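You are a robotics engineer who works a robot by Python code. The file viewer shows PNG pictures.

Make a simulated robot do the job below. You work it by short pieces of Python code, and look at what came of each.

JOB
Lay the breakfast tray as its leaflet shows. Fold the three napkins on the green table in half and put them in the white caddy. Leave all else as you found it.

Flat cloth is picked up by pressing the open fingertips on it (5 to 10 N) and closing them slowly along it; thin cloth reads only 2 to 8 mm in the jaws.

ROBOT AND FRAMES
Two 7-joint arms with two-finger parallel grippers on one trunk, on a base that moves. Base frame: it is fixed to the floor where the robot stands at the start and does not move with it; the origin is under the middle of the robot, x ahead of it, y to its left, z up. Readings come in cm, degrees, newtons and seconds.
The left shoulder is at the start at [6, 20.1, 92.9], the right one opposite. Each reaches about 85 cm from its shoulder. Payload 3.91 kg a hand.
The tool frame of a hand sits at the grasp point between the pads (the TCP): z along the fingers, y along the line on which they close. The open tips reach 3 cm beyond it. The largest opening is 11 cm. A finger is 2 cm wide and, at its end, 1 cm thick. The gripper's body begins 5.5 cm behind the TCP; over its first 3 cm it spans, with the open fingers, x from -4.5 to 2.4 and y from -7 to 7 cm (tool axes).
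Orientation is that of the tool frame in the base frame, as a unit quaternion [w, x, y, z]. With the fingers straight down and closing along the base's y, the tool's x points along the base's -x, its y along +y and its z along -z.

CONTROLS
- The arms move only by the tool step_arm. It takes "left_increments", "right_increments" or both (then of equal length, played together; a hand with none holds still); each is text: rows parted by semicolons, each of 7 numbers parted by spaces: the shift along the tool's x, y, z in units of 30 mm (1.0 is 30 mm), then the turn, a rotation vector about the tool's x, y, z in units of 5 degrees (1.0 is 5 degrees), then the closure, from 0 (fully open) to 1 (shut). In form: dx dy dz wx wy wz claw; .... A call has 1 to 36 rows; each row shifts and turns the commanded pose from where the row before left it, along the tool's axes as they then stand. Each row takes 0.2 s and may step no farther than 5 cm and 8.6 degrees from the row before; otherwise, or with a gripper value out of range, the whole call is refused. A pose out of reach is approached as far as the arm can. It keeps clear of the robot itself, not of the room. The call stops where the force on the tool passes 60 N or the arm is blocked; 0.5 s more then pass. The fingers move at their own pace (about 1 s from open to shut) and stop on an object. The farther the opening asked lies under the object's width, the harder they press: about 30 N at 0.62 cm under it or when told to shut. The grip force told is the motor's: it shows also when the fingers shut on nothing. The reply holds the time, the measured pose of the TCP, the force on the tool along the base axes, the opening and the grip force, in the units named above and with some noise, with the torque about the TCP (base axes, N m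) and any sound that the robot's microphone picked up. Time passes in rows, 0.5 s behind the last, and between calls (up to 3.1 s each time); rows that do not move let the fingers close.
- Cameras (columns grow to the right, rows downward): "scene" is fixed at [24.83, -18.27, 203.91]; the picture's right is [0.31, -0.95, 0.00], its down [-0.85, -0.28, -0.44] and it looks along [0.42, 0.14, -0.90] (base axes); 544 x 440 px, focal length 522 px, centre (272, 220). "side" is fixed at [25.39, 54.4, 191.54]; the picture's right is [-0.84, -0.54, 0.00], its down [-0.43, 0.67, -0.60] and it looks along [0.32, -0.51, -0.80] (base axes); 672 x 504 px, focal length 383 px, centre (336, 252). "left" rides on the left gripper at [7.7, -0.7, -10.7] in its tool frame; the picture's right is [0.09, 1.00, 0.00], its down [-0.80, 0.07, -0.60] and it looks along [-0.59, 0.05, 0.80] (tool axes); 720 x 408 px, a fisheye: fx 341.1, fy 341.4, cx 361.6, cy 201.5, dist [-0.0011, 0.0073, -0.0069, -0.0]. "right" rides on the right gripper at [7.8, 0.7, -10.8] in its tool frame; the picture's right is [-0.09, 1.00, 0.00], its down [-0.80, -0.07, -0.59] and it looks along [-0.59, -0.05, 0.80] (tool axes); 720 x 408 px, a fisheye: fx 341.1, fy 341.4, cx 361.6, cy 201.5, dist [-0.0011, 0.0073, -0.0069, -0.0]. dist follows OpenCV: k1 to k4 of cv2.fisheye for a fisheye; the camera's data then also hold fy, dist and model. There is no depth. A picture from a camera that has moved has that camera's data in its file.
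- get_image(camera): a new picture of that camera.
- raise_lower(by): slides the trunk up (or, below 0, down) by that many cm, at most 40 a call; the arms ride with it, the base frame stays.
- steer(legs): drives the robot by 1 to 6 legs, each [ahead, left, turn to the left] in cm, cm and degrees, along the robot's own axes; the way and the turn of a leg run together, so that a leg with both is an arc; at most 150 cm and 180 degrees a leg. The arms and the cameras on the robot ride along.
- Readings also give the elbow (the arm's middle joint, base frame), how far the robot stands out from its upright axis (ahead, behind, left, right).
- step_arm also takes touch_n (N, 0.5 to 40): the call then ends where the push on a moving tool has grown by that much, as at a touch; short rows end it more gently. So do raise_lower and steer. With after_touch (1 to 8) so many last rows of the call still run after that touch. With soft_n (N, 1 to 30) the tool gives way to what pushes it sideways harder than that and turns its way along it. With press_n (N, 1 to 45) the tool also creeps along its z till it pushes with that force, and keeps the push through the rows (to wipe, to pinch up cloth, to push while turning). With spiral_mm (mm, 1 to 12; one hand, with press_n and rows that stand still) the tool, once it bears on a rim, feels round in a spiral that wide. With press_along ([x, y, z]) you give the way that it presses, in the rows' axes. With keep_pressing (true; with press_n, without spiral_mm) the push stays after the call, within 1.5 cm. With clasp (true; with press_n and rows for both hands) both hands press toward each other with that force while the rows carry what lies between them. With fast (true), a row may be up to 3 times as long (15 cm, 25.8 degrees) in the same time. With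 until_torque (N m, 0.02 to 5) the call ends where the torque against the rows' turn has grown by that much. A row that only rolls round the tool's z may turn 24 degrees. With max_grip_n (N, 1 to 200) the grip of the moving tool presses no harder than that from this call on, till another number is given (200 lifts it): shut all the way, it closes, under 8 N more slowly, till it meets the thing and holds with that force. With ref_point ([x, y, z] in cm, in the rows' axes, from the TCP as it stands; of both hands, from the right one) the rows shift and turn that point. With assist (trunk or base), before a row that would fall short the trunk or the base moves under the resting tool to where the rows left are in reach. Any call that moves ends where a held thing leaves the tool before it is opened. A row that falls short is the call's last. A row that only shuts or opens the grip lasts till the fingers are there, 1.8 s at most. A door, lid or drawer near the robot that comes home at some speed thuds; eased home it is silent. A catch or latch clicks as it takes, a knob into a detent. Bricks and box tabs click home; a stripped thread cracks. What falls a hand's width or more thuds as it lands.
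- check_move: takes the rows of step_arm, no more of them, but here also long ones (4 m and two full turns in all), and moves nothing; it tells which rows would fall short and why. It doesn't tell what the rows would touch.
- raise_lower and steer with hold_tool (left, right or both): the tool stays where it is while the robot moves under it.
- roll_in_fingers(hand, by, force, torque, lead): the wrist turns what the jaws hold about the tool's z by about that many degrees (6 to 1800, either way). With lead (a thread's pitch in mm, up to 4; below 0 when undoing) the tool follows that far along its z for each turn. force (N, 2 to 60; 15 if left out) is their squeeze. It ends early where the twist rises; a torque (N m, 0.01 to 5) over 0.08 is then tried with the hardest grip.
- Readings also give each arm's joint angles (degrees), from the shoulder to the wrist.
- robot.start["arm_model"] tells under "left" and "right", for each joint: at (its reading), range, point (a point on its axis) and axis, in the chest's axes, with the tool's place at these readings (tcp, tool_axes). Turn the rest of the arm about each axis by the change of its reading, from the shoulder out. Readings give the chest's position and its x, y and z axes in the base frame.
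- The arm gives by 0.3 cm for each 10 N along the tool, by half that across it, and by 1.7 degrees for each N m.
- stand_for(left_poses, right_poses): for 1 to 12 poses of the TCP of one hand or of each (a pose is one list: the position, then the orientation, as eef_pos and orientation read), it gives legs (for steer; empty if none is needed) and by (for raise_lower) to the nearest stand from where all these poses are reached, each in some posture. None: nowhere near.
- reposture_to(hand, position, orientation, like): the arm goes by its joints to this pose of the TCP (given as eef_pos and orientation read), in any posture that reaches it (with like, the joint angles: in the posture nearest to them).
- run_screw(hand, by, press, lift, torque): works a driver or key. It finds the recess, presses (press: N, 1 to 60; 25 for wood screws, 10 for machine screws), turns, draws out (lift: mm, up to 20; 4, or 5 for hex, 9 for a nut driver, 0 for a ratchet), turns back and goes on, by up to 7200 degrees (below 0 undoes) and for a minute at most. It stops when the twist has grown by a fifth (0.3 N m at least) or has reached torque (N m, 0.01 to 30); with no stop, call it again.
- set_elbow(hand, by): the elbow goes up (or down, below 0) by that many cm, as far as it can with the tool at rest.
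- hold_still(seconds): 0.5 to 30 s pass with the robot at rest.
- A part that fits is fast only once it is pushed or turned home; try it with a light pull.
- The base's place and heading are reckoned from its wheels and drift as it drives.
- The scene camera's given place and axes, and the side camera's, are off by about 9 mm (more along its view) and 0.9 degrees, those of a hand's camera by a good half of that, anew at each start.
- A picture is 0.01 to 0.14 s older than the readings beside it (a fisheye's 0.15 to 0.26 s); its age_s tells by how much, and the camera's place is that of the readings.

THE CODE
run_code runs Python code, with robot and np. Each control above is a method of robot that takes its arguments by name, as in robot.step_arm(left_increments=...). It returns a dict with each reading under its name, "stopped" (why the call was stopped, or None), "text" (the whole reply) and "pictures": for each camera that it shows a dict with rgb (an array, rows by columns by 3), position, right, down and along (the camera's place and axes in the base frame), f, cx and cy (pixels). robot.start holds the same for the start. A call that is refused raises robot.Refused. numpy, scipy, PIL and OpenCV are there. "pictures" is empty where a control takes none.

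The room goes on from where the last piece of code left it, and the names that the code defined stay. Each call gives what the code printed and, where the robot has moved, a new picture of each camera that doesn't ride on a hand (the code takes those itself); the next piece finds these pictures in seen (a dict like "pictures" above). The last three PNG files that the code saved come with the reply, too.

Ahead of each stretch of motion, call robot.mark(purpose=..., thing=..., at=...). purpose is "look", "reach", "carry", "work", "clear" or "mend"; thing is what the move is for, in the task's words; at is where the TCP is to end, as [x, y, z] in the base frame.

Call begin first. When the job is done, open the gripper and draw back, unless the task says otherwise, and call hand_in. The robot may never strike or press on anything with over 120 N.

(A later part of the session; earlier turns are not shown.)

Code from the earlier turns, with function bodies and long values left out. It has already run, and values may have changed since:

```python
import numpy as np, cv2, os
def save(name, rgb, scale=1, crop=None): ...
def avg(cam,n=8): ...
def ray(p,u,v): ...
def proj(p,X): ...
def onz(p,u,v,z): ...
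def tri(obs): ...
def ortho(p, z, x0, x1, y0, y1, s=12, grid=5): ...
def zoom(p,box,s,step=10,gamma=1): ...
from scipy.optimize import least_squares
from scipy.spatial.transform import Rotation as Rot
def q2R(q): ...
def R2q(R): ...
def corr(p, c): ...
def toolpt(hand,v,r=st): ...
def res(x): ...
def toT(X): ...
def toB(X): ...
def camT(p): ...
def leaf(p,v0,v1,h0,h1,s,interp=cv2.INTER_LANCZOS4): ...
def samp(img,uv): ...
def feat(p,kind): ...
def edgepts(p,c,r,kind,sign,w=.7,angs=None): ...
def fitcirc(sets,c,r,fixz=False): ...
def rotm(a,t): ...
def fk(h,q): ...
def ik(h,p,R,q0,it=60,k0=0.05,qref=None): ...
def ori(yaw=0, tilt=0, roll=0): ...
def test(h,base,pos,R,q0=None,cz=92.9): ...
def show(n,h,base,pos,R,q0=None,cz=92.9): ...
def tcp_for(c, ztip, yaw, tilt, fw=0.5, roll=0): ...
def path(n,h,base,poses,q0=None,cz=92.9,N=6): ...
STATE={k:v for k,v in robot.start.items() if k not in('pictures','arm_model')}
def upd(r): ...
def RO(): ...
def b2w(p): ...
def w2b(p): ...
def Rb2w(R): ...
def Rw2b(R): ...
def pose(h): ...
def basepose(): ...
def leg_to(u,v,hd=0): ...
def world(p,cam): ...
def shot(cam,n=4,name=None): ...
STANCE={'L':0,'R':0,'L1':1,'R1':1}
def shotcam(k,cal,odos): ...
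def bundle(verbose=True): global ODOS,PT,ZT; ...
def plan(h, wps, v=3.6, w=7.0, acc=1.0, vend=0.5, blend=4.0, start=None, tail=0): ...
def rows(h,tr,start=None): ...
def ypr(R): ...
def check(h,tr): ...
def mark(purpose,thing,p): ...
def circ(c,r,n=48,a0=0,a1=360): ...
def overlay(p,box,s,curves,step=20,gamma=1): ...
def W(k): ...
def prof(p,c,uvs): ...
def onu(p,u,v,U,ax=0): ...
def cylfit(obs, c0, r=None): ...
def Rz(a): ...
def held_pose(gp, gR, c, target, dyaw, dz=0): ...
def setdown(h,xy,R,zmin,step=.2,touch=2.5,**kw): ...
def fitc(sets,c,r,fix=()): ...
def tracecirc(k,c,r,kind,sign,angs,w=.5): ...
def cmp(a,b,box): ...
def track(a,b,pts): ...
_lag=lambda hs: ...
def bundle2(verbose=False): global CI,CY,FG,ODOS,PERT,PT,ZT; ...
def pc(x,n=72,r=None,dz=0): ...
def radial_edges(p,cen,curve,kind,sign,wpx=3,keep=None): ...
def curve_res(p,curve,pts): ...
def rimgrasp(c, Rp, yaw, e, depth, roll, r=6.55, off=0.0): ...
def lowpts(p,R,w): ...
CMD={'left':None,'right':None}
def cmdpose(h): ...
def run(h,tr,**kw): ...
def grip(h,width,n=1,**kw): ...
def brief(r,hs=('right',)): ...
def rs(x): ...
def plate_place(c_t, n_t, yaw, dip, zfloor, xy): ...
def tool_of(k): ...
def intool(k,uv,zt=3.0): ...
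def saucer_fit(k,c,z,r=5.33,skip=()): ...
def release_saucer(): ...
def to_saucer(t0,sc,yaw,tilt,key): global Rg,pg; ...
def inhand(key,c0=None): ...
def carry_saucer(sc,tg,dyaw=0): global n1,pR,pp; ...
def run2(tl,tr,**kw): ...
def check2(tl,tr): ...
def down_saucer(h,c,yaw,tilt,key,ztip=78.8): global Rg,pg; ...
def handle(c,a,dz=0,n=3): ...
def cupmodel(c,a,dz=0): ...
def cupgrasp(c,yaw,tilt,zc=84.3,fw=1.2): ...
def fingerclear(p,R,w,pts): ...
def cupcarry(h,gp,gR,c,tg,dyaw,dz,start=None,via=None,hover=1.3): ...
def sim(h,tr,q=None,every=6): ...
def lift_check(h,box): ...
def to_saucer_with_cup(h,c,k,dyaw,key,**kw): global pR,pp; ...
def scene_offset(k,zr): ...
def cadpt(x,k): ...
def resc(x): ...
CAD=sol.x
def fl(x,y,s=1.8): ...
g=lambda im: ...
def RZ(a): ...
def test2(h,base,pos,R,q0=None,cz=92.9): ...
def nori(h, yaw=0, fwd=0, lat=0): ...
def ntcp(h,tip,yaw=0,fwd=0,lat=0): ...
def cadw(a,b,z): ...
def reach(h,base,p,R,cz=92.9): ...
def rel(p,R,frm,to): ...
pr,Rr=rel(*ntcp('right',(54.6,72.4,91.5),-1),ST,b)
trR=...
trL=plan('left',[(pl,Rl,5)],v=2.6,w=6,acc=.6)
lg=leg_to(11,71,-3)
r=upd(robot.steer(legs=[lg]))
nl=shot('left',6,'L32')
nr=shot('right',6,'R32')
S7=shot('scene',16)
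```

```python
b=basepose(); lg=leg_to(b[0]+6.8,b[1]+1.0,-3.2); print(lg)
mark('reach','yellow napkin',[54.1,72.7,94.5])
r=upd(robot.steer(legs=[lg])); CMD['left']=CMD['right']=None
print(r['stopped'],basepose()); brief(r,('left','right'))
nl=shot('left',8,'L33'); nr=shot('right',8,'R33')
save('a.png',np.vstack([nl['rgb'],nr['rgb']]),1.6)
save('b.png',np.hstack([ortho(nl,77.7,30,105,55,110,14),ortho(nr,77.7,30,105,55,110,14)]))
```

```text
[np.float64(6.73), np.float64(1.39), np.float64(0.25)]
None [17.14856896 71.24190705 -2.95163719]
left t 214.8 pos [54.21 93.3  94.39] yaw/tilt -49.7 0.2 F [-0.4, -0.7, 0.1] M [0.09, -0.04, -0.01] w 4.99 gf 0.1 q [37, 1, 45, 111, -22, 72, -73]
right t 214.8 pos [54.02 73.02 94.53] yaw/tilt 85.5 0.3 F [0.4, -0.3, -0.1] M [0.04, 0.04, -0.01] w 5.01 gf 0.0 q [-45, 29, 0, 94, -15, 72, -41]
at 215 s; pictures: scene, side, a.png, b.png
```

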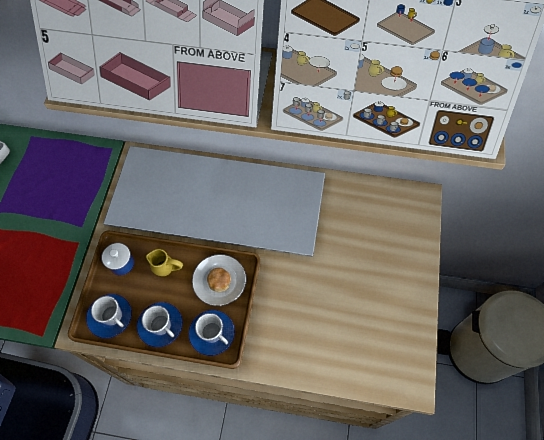

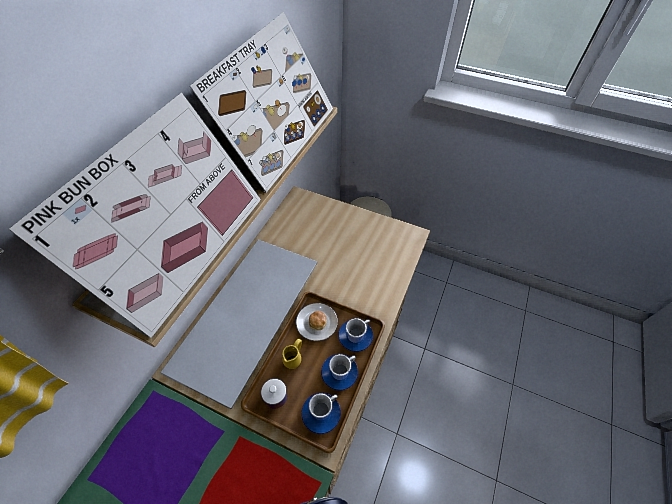

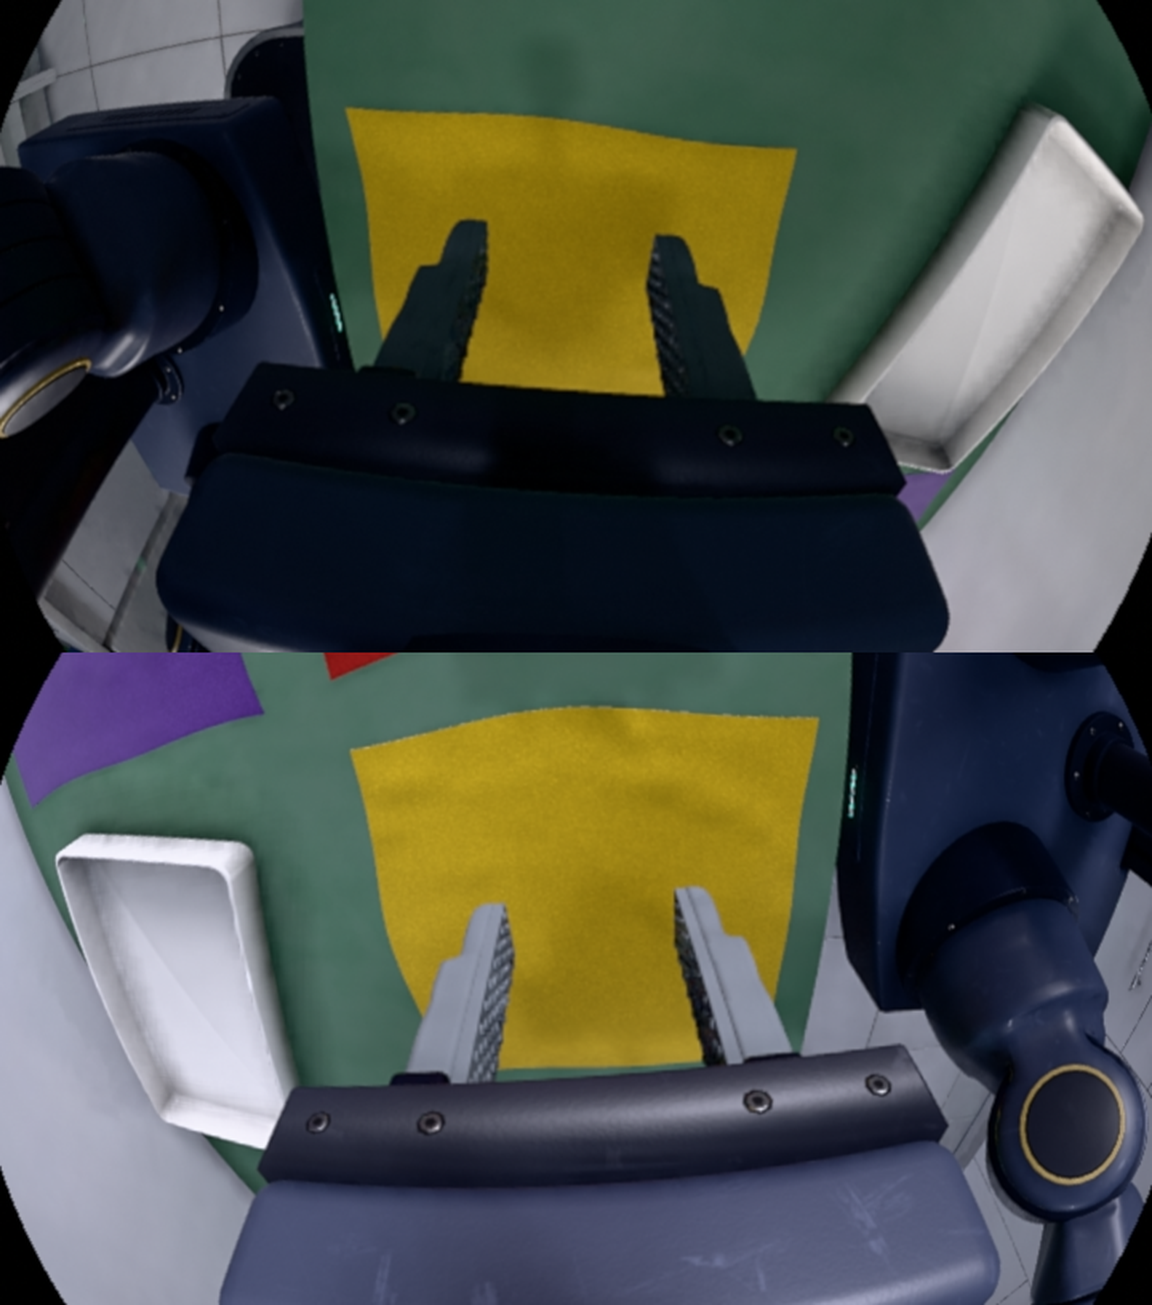

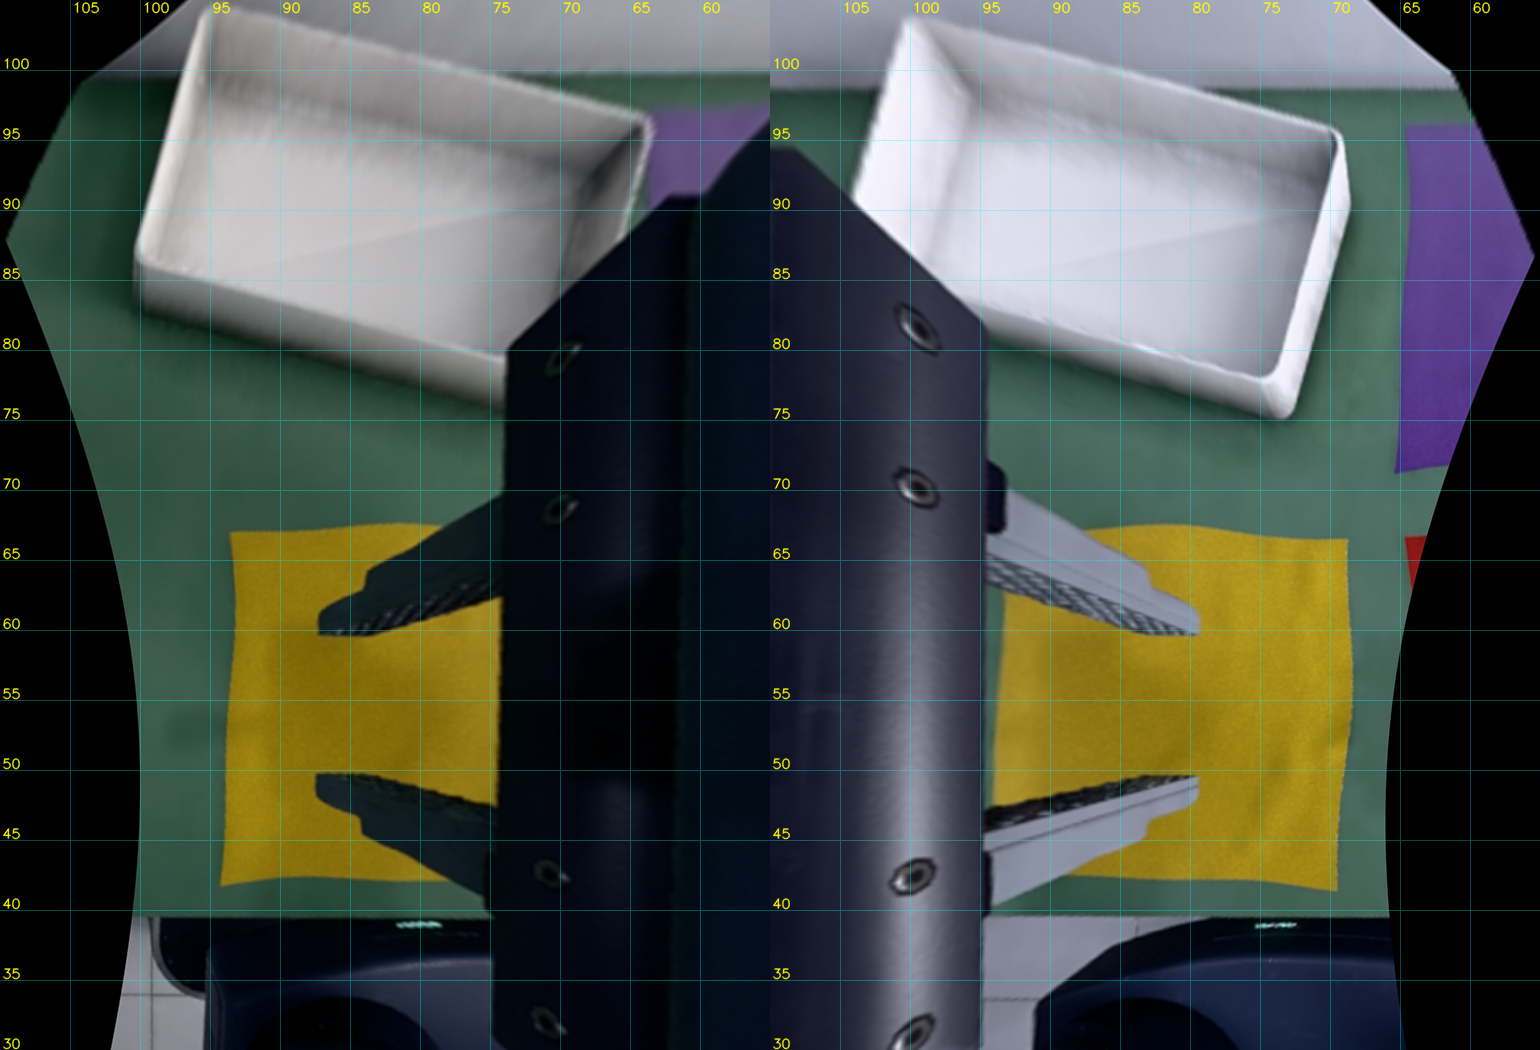

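```python
def colmask(im,col):
    f=im.astype(np.float32)+1; hsv=cv2.cvtColor(im,cv2.COLOR_RGB2HSV); H=hsv[...,0].astype(int)*2; S=hsv[...,1]; V=hsv[...,2]
    if col=='y': m=(H>30)&(H<75)&(S>130)&(V>50)
    if col=='r': m=((H<20)|(H>335))&(S>110)&(V>35)
    if col=='p': m=(H>250)&(H<300)&(S>60)&(V>45)
    return m
def outline(n,col,z,box,s=20):
    im=ortho(n,z,*box,s,0); m=colmask(im,col).astype(np.uint8); m=cv2.morphologyEx(m,cv2.MORPH_OPEN,np.ones((5,5)))
    u=box[1]-(np.arange(m.shape[0])+.5)/s; v=box[3]-(np.arange(m.shape[1])+.5)/s
    return m>0,u,v
def spans(n,col,z,box,vs,us):
    m,u,v=outline(n,col,z,box)
    for a in vs:
        c=m[:,np.argmin(abs(v-a))]
        if c.any(): print('  v',a,'u %.2f..%.2f mid %.2f len %.2f'%(u[c].min(),u[c].max(),(u[c].min()+u[c].max())/2,np.ptp(u[c])))
    for a in us:
        c=m[np.argmin(abs(u-a))]
        if c.any(): print('  u',a,'v %.2f..%.2f'%(v[c].min(),v[c].max()))
spans(nl,'y',77.8,(38,70,66,98),[93,92,91,90,88],[43,54.5,66]); spans(nr,'y',77.8,(38,70,66,98),[69.7,70.5,71.5,73,75,78],[43,54.5,66])
save('a.png',np.hstack([zoom(nl,(510,50,720,310),4,20),zoom(nr,(10,90,220,350),4,20)]))
```

```text
v 93 u 41.98..66.97 mid 54.47 len 25.00
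  v 92 u 42.08..66.97 mid 54.52 len 24.90
  v 91 u 42.23..66.97 mid 54.60 len 24.75
  v 90 u 42.33..66.97 mid 54.65 len 24.65
  v 88 u 42.42..67.08 mid 54.75 len 24.65
  u 43 v 79.38..94.17
  u 54.5 v 74.38..93.72
  u 66 v 80.22..93.53
  v 69.7 u 41.42..66.38 mid 53.90 len 24.95
  v 70.5 u 41.58..66.38 mid 53.98 len 24.80
  v 71.5 u 41.67..66.38 mid 54.02 len 24.70
  v 73 u 41.92..66.47 mid 54.20 len 24.55
  v 75 u 42.17..66.62 mid 54.40 len 24.45
  v 78 u 42.27..67.12 mid 54.70 len 24.85
  u 43 v 69.53..87.83
  u 54.5 v 68.47..93.53
  u 66 v 68.83..85.78
at 215 s; pictures: a.png
```

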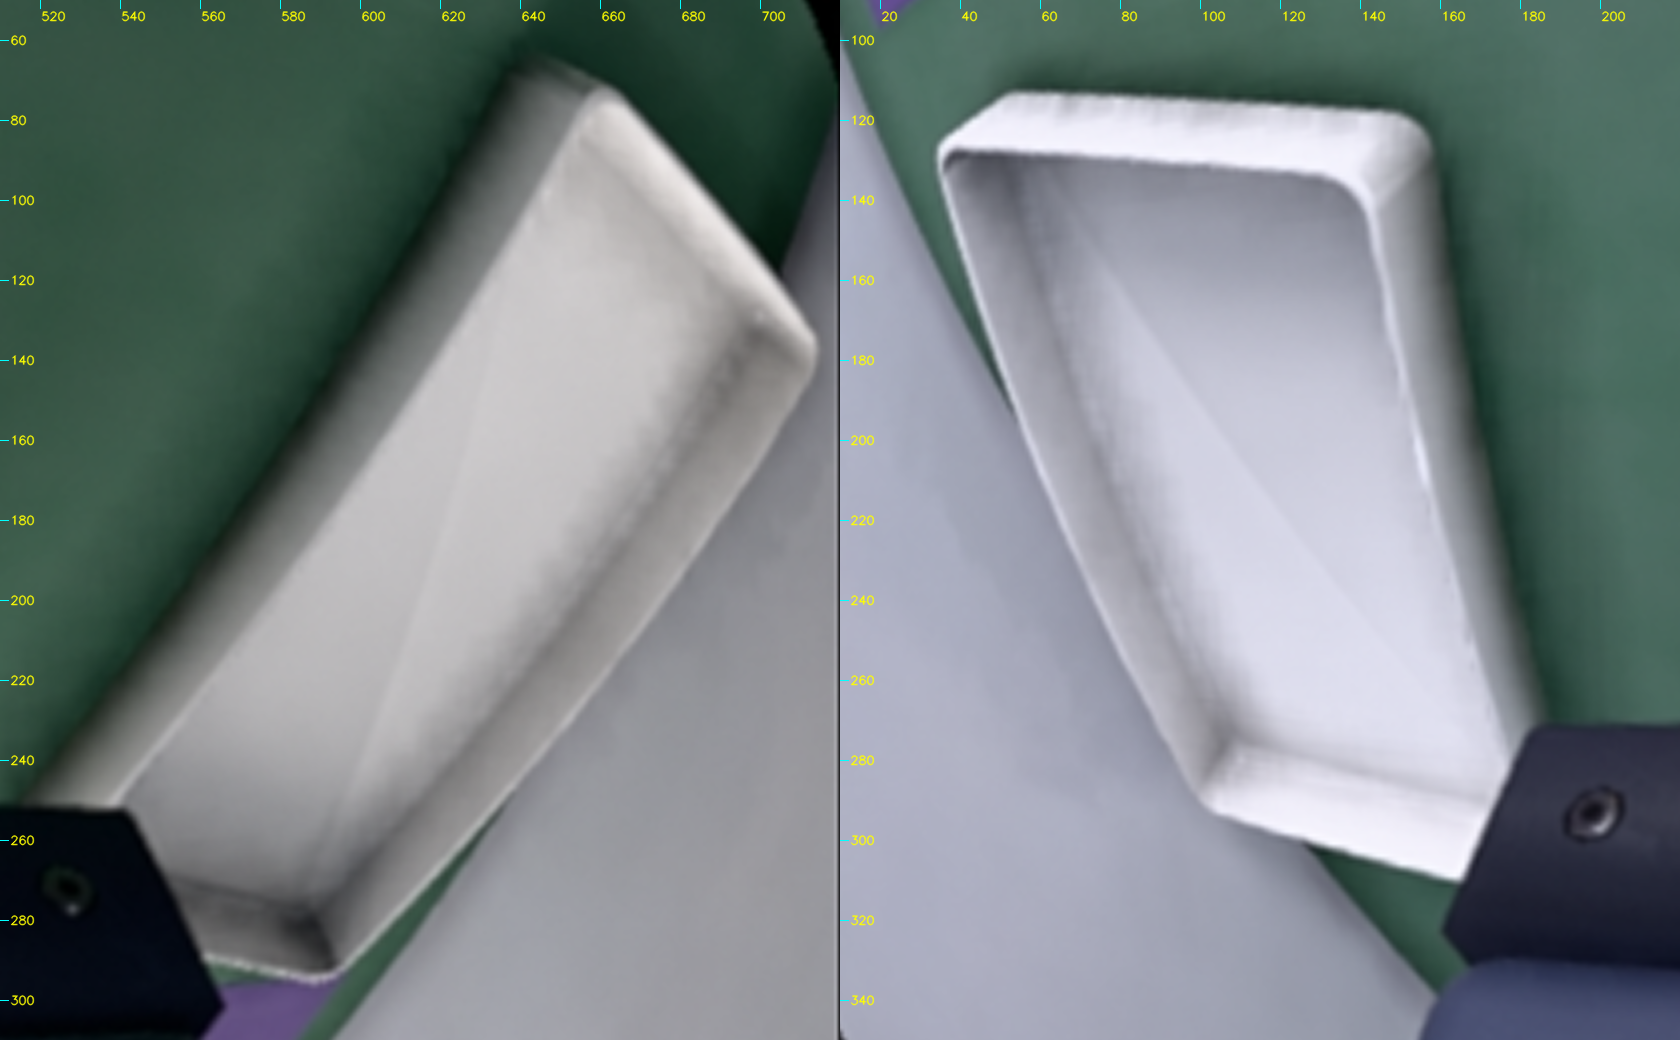

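```python
CE=[(nl,'F',1,[(646.2,97.5),(610,155),(567.5,215),(542.5,246.2)]),(nl,'L',1,[(680,90),(705,121.2)]),(nl,'B',1,[(702.5,157.5),(670,207.5),(635,250),(602.5,285)]),(nl,'R',1,[(565,290),(585,294)]),
(nr,'R',1,[(50,127.2),(87.5,129.5),(125,132.5)]),(nr,'F',1,[(144.5,152.5),(155,202.5),(168.7,255)]),(nr,'B',1,[(38.7,147.5),(60,207.5),(82.5,257.5),(97.5,286)]),(nr,'L',1,[(112.5,297),(160,309)]),
(nr,'R',0,[(62.5,113.2),(137.5,117)]),(nr,'F',0,[(160,140),(168.7,195),(185,265)])]
def rese(x,CE):
    r=[]
    for n,e,top,pts in CE:
        pts=np.array(pts); P=onz(n,pts[:,0],pts[:,1],77.7+top*x[5]); q=(P-[x[0],x[1],0])@RZ(x[2])
        r+=list({'F':q[:,0]+x[3],'B':q[:,0]-x[3],'L':q[:,1]-x[4],'R':q[:,1]+x[4]}[e])
    return np.array(r)
s=least_squares(rese,CAD,args=(CE,)); print(s.x.round(2),s.fun.round(2)); CAD=s.x
for sub in(CE[:4],CE[4:]):
    s=least_squares(lambda y:rese([*y,CAD[5]],sub),CAD[:5]); print(s.x.round(2))
def cadcurves():
    o=[]
    for t in'tb':
        c=[cadpt(CAD,t+k) for k in('FR','FL','BL','BR','FR')]
        o+=[np.linspace(c[i],c[i+1],25) for i in range(4)]
    return o
save('a.png',np.hstack([overlay(nl,(510,50,720,310),4,cadcurves()),overlay(nr,(10,90,220,350),4,cadcurves())]))
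```

```text
[ 86.5   84.42 -15.21   8.21  14.41   3.53] [ 0.16  0.04  0.11  0.12  0.29  0.22 -0.03  0.48  0.43  0.47 -0.1  -0.12
  0.    0.02  0.05 -0.29 -0.26 -0.16 -0.28 -0.35 -0.36 -0.37 -0.16 -0.36
  0.04  0.11 -0.04  0.09  0.22]
[ 86.73  84.42 -14.71   8.32  14.61]
[ 86.29  84.37 -15.44   8.07  14.26]
at 215 s; pictures: a.png
```

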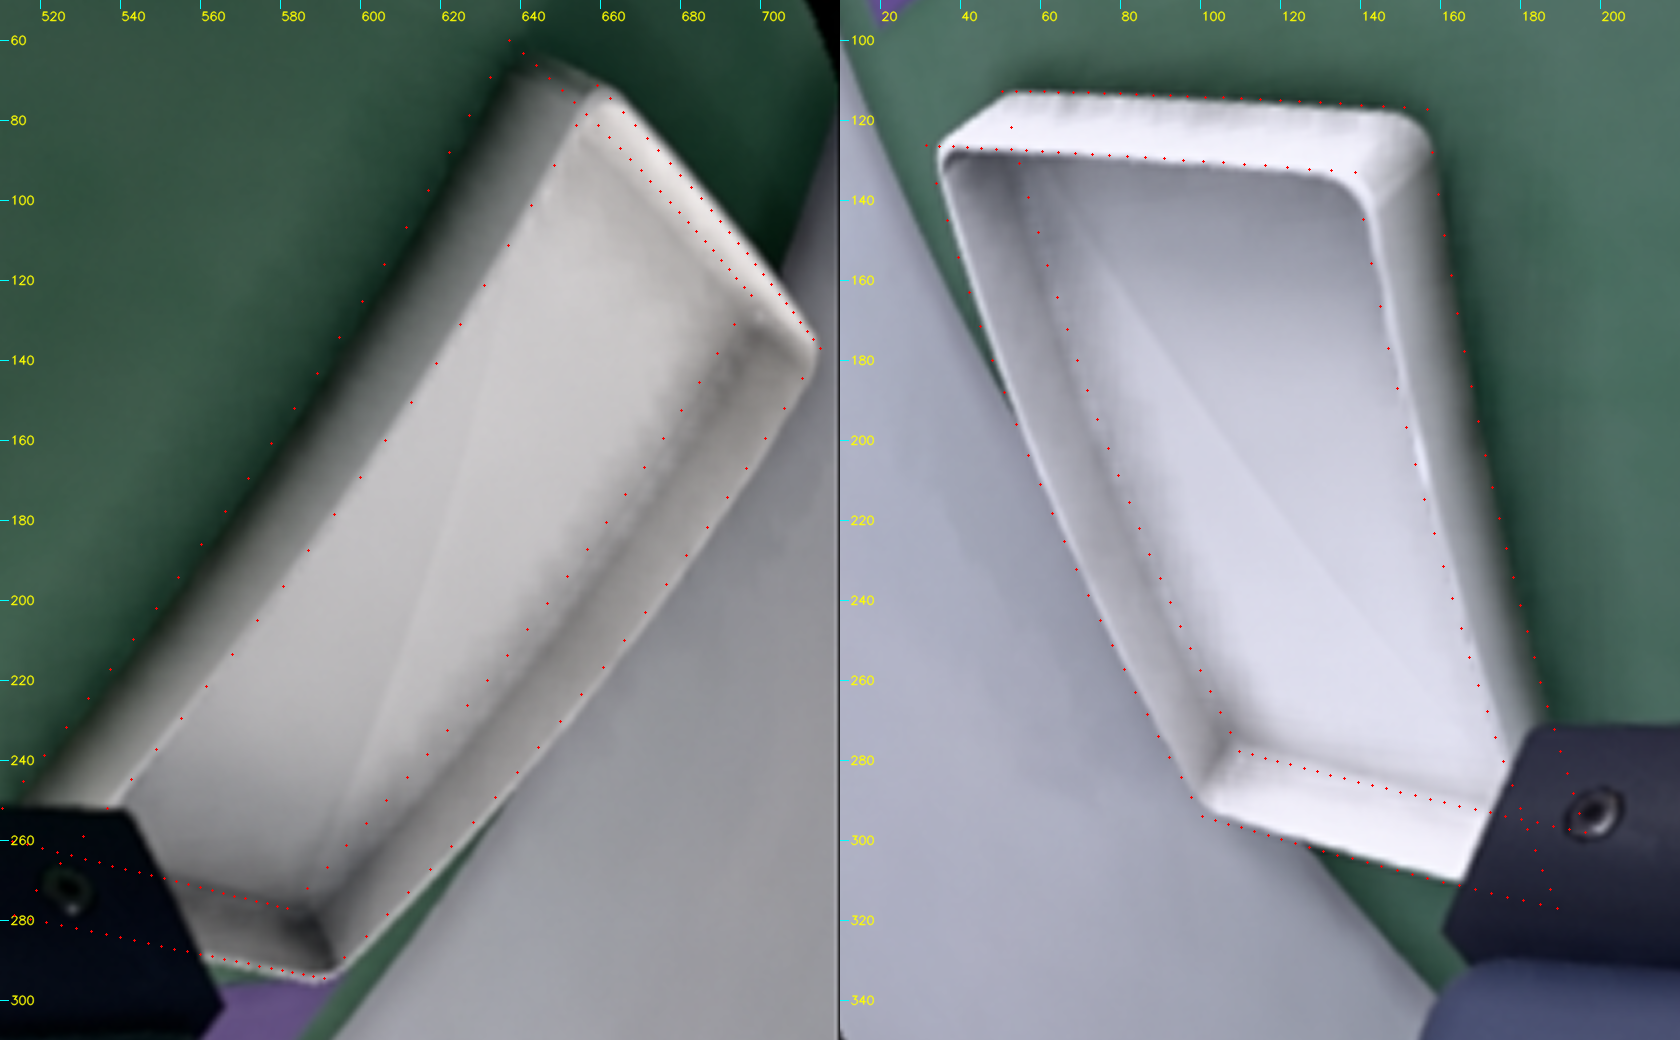

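```python
def VR(yaw,fwd): return RZ(yaw)@Rot.from_euler('y',-fwd,degrees=True).as_matrix()
def mkpair(PL,PR):
    # PL,PR: (tcp,R) of both hands at the pinch; returns virtual frame at the middle of the tips and the hands' places in it
    tl=PL[0]+3*PL[1][:,2]; tr=PR[0]+3*PR[1][:,2]; c=(tl+tr)/2; d=tl-tr; V=RZ(np.degrees(np.arctan2(-d[0],d[1])))
    return (c,V),{'left':(V.T@(PL[0]-c),V.T@PL[1]),'right':(V.T@(PR[0]-c),V.T@PR[1])}
def pairplan(V0,OFF,wps,closure=1.,**kw):
    t=plan('left',[(np.array(a[0],float),a[1]) for a in wps],start=V0,**kw)
    return [[(p+R@OFF[h][0],R@OFF[h][1],closure) for p,R,_ in t] for h in('left','right')],(t[-1][0],t[-1][1])
def pinchposes(cl,cr,z,lat=0,latr=0):
    d=np.array(cl)-cr; yaw=np.degrees(np.arctan2(-d[0],d[1]))
    return ntcp('left',(*cl,z),yaw,0,lat),ntcp('right',(*cr,z),yaw,0,latr)
PL,PR=pinchposes((54.58,91.2),(54.05,71.0),78.6)
tL=plan('left',[(PL[0],PL[1])],v=2.5,acc=.6,vend=.3,tail=2); tR=plan('right',[(PR[0],PR[1])],v=2.5,acc=.6,vend=.3,tail=2)
V0,OFF=mkpair(PL,PR); y0=-1.5
(aL,aR),V1=pairplan(V0,OFF,[(V0[0]+[0,0,15.5],V0[1]),(cadw(6,0,92.5),VR(CAD[2],40))],v=3,acc=.5)
(bL,bR),V2=pairplan(V1,OFF,[(cadw(6,0,88.5),V1[1]),(cadw(-3.8,0,79.8),V1[1])],v=1.2,acc=.4,blend=2)
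check2(tL+aL+bL,tR+aR+bR)
for h,t in(('left',tL+aL+bL),('right',tR+aR+bR)):
    q=np.array(STATE[h+'_joint angles']); b=basepose()
    for i,(p,R,_) in enumerate(t[::5]+[t[-1]]):
        q,ep,er,P=test2(h,b,p,R,q); print(h,p.round(0),q.round(0),round(ep,1),round(reach(h,b,p,R),1))
```

```text
52 rows: every row is in reach
left [54. 93. 94.] [ 36.   4.  45. 111. -24.  71. -70.] 0.0 37.0
left [54. 92. 85.] [ 33.  15.  42. 119. -36.  58. -58.] 0.0 33.0
left [55. 91. 82.] [ 30.  20.  39. 121. -42.  54. -53.] 0.0 31.9
left [55. 91. 87.] [ 31.  13.  43. 117. -33.  62. -60.] 0.0 34.0
left [59. 91. 97.] [ 29.  10.  44. 101. -28.  74. -68.] 0.0 41.4
left [74. 92. 96.] [ 25.  27.  41.  84. -42.  63. -72.] 0.0 48.4
left [87. 93. 95.] [ 21.  43.  41.  63. -50.  55. -82.] 0.0 55.6
left [93. 93. 95.] [ 18.  53.  42.  49. -52.  52. -90.] 0.0 59.3
left [92. 93. 90.] [ 22.  53.  41.  57. -54.  45. -87.] 0.0 57.1
left [88. 94. 86.] [ 28.  48.  39.  73. -57.  35. -80.] 0.0 52.4
left [84. 96. 82.] [ 32.  45.  36.  84. -61.  26. -74.] 0.0 48.3
left [84. 96. 82.] [ 32.  44.  35.  85. -62.  25. -73.] 0.0 47.8
right [54. 73. 94.] [-45.  30.  -2.  94. -14.  71. -43.] 0.0 44.3
right [54. 72. 85.] [-42.  35.  -4. 104. -16.  55. -42.] 0.0 40.2
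right [54. 71. 82.] [-41.  38.  -5. 106. -17.  49. -42.] 0.0 39.0
right [54. 71. 87.] [-42.  33.  -4. 102. -16.  59. -43.] 0.0 40.7
right [58. 71. 97.] [-46.  30.  -6.  87. -16.  74. -44.] 0.0 47.0
right [71. 72. 96.] [-44.  43. -12.  71. -24.  65. -43.] 0.0 52.9
right [82. 73. 95.] [-41.  58. -17.  51. -29.  59. -40.] 0.0 58.7
right [88. 74. 95.] [-38.  68. -19.  36. -30.  59. -40.] 0.0 61.8
right [87. 74. 90.] [-40.  68. -20.  46. -31.  51. -34.] 0.0 59.8
right [83. 75. 86.] [-45.  65. -24.  61. -34.  43. -24.] 0.0 56.0
right [79. 76. 82.] [-51.  65. -27.  71. -37.  37. -15.] 0.0 52.8
right [78. 76. 82.] [-51.  66. -27.  72. -38.  36. -13.] 0.0 52.5
at 215 s; pictures: scene, side
```

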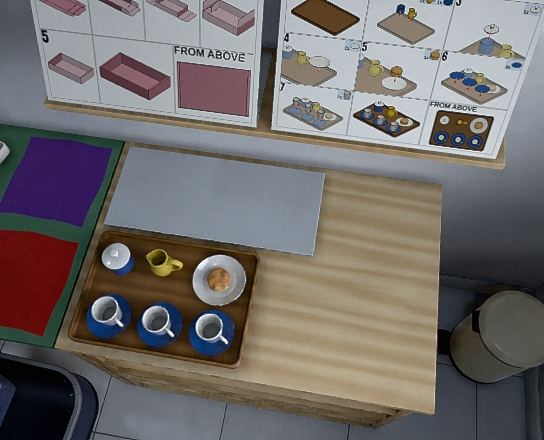

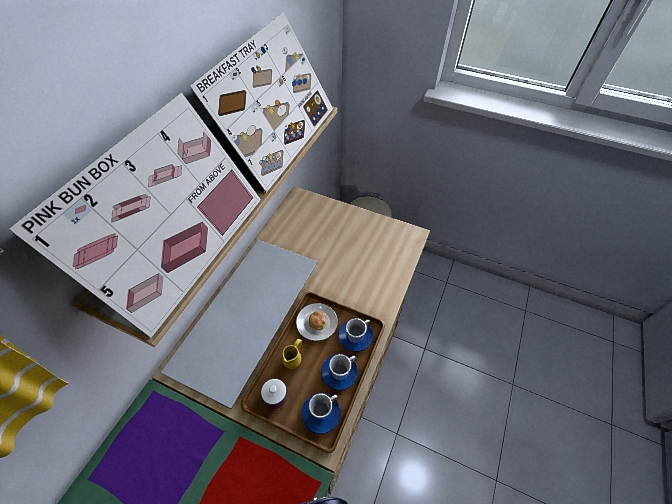

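```python
PL,PR=pinchposes((54.58,91.2),(54.05,71.0),78.7)
tL=plan('left',[PL],v=2.5,acc=.6,vend=.3,tail=2); tR=plan('right',[PR],v=2.5,acc=.6,vend=.3,tail=2)
mark('reach','yellow napkin',PR[0])
r=run2(tL,tR)
def level(h,R0):
    p,R=pose(h); print(h,'tip',(p+3*R[:,2]).round(2),'finger height diff deg',np.degrees(np.arcsin(R[2,1])).round(2))
level('left',PL[1]); level('right',PR[1])
nl=shot('left',4,'L34'); nr=shot('right',4,'R34')
save('a.png',np.vstack([nl['rgb'],nr['rgb']]),1.6)
spans(nl,'y',77.8,(38,70,66,98),[93.3,92.7],[54.5]); spans(nr,'y',77.8,(38,70,66,98),[69.7,70.5],[54.5])
```

```text
left t 217.2 pos [54.51 91.2  81.66] yaw/tilt -76.5 0.3 F [0.0, -0.6, 0.2] M [0.07, 0.01, 0.0] w 4.99 gf 0.1 q [31, 19, 39, 123, -41, 53, -54]
right t 217.2 pos [54.06 71.01 81.7 ] yaw/tilt 129.9 0.2 F [0.4, 0.3, -0.2] M [-0.05, 0.06, 0.01] w 5.01 gf 0.1 q [-40, 38, -2, 107, -18, 49, -40]
  >> ['left_mean force: [-0.03, -0.65, 0.09]', 'right_mean force: [0.4, 0.18, -0.31]']
left tip [54.51 91.18 78.66] finger height diff deg 0.07
right tip [54.06 71.02 78.7 ] finger height diff deg 0.15
  v 93.3 u 41.73..66.83 mid 54.28 len 25.10
  v 92.7 u 41.77..66.83 mid 54.30 len 25.05
  u 54.5 v 84.62..93.72
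  v 69.7 u 41.12..66.22 mid 53.67 len 25.10
  v 70.5 u 41.23..66.22 mid 53.72 len 25.00
  u 54.5 v 68.53..78.67
at 217 s; pictures: scene, side, a.png
```

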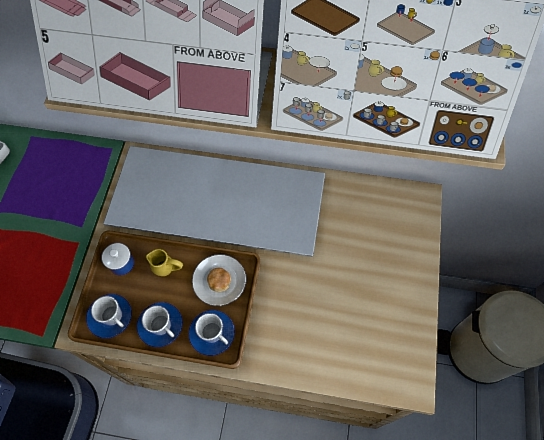

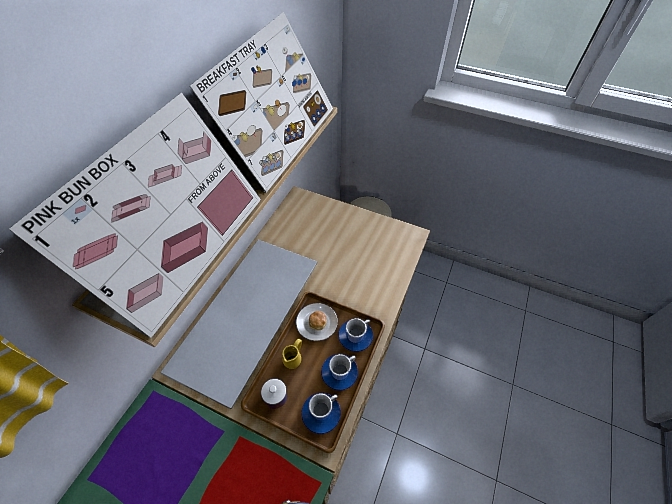

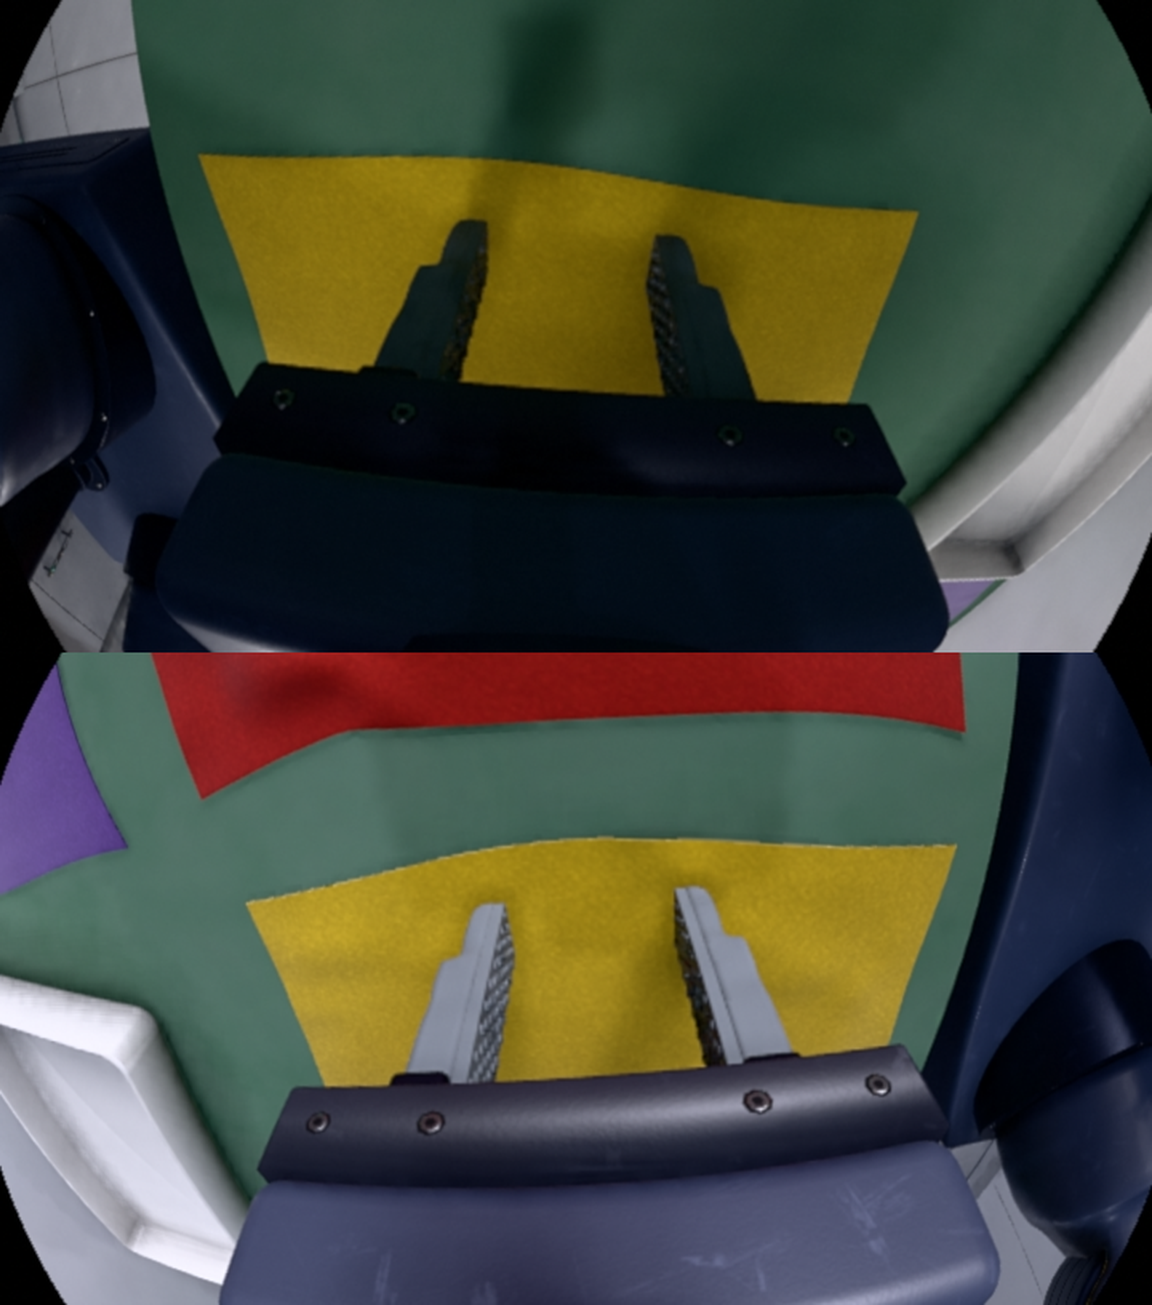

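```python
def pinch(PL,PR,w=5,n0=7,F=7,step=.5):
    ws=[w]*n0+list(np.arange(w-step,1.2,-step))+[0,0]
    t=[[(P[0],P[1],float(np.clip(1-x/11,0,1))) for x in ws] for P in(PL,PR)]
    return run2(t[0],t[1],press_n=F)
PL,PR=pinchposes((54.38,91.2),(53.82,71.0),78.65)
mark('work','yellow napkin',PR[0]-[0,0,.7])
r=pinch(PL,PR); print(r['text'][:700])
level('left',PL[1]); level('right',PR[1])
nl=shot('left',4,'L35'); nr=shot('right',4,'R35')
save('a.png',np.vstack([nl['rgb'],nr['rgb']]),1.6)
spans(nl,'y',77.8,(38,70,66,98),[93.3,92.7],[54.5]); spans(nr,'y',77.8,(38,70,66,98),[69.7,70.5],[54.5])
```

```text
left t 227.1 pos [54.42 91.11 81.13] yaw/tilt 66.5 0.3 F [-0.2, -0.8, 4.4] M [0.11, 0.05, 0.03] w 0.48 gf 4.0 q [30, 20, 38, 123, -42, 52, -53]
right t 227.1 pos [53.91 71.   81.16] yaw/tilt 66.6 0.3 F [0.3, 0.5, 7.8] M [0.03, 0.06, 0.04] w 0.76 gf 11.7 q [-40, 38, -3, 108, -19, 48, -39]
  >> ['left_mean force: [-0.65, -0.43, 6.78]', 'right_mean force: [0.23, 0.37, 6.76]']
clock: 227.1
left_eef_pos: [40.2, 98.31, 81.13]
left_orientation: [-0.001, 0.663, 0.749, 0.002]
left_force: [-0.2, -0.8, 4.4]
left_mean force: [-0.65, -0.43, 6.78]
left_wrist_torque: [0.11, 0.05, 0.03]
left_grip_width: 0.48
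left_grasp_force: 4.0
left_joint angles: [30.3, 19.5, 38.1, 123.0, -42.1, 52.2, -52.7]
left_elbow: [18.8, 110.5, 120.8]
right_eef_pos: [42.69, 78.35, 81.16]
right_orientation: [-0.002, 0.75, -0.662, -0.001]
right_force: [0.3, 0.5, 7.8]
right_mean force: [0.23, 0.37, 6.76]
right_wrist_torque: [0.03, 0.06, 0.04]
right_grip_width: 0.76
right_grasp_force: 11.7
right_joint angles: [-40.2, 38.2, -2.6, 107.5, -18.9, 48.2, -39.2]
right_elbow: [30.2, 58.4, 122.4]
left joints allow
left tip [54.42 91.12 78.13] finger height diff deg 0.1
right tip [53.92 71.01 78.16] finger height diff deg -0.1
  v 93.3 u 43.42..64.08 mid 53.75 len 20.65
  v 92.7 u 43.48..64.12 mid 53.80 len 20.65
  u 54.5 v 85.22..92.92
  v 69.7 u 50.73..64.28 mid 57.50 len 13.55
  v 70.5 u 44.02..64.28 mid 54.15 len 20.25
  u 54.5 v 68.58..78.03
at 227 s; pictures: scene, side, a.png
```

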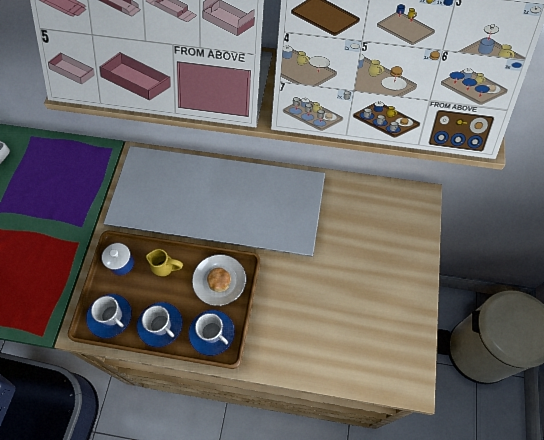

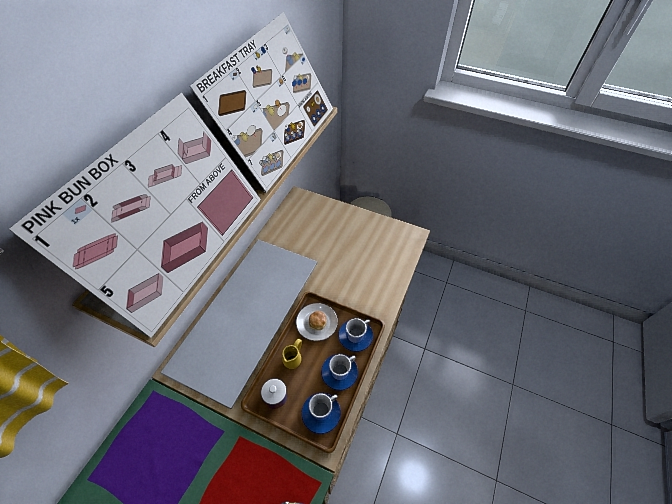

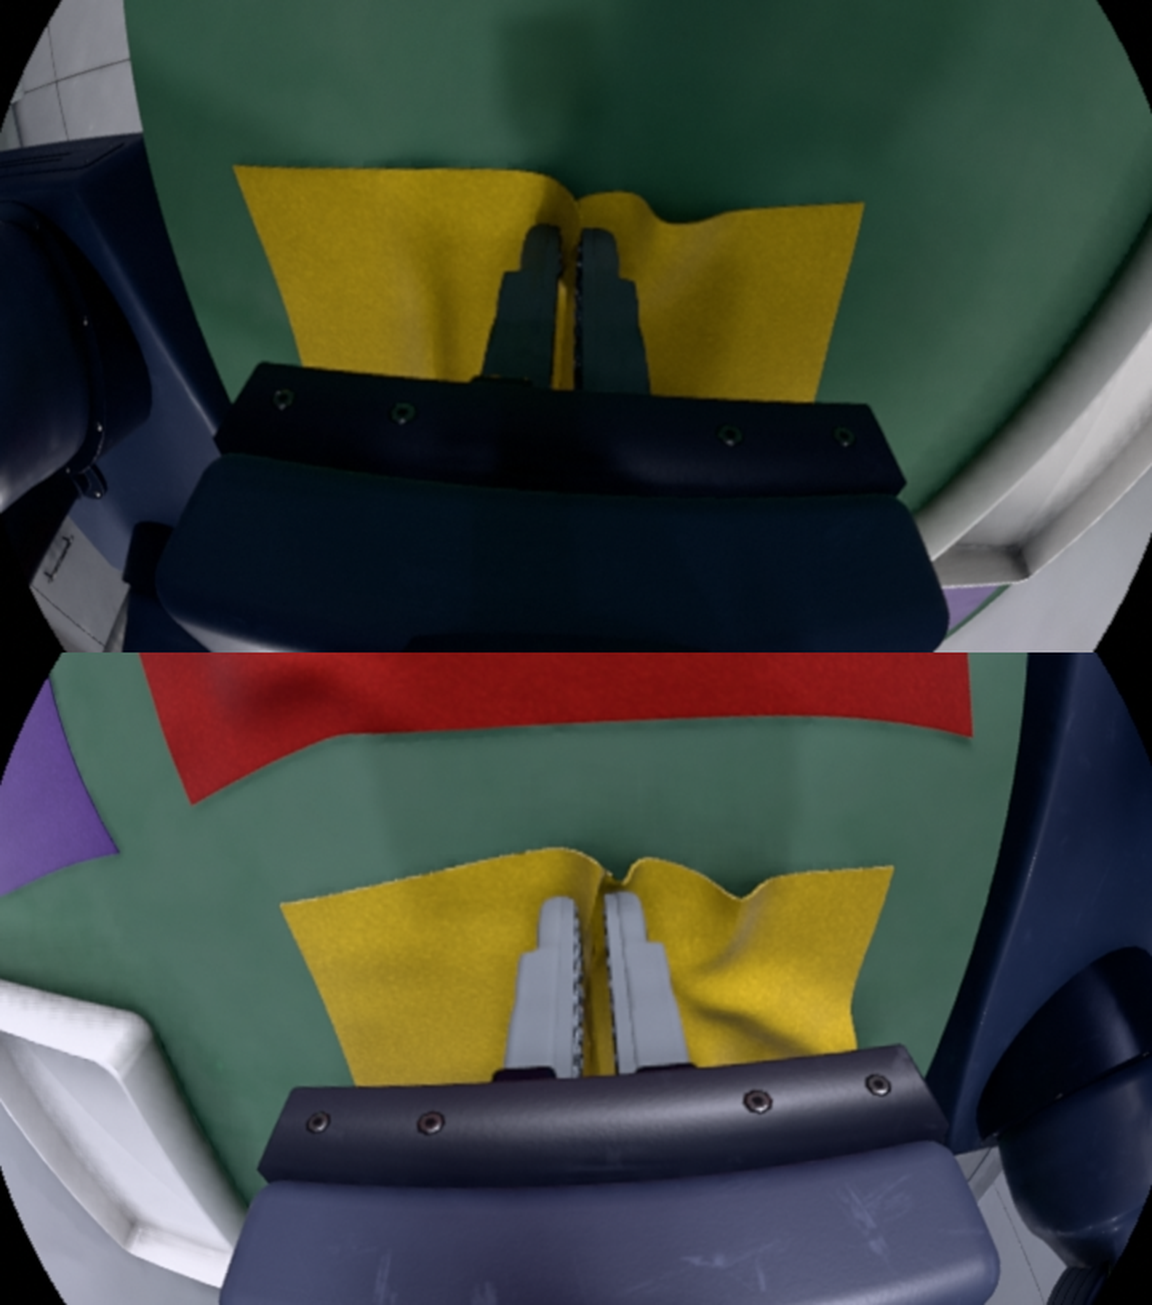

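```python
V0,OFF=mkpair(*pinchposes((54.42,91.12),(53.92,71.0),78.15))
(aL,aR),V1=pairplan(V0,OFF,[(V0[0]+[0,0,14.5],V0[1])],v=1.6,acc=.3,vend=.4,tail=1)
mark('work','yellow napkin',aR[-1][0])
r=run2(aL,aR)
nl=shot('left',4,'L36'); nr=shot('right',4,'R36')
save('a.png',np.vstack([nl['rgb'],nr['rgb']]),1.6)
```

```text
left t 230.2 pos [54.34 91.23 95.45] yaw/tilt -113.5 0.3 F [-0.2, -0.8, -0.3] M [0.1, -0.01, 0.0] w 0.21 gf 30.0 q [31, 3, 44, 109, -22, 75, -69]
right t 230.2 pos [53.8  71.07 95.38] yaw/tilt -113.4 0.3 F [-0.1, 0.0, -0.1] M [0.02, -0.01, -0.01] w 0.18 gf 30.2 q [-43, 26, 1, 95, -16, 74, -41]
at 231 s; pictures: scene, side, a.png
```

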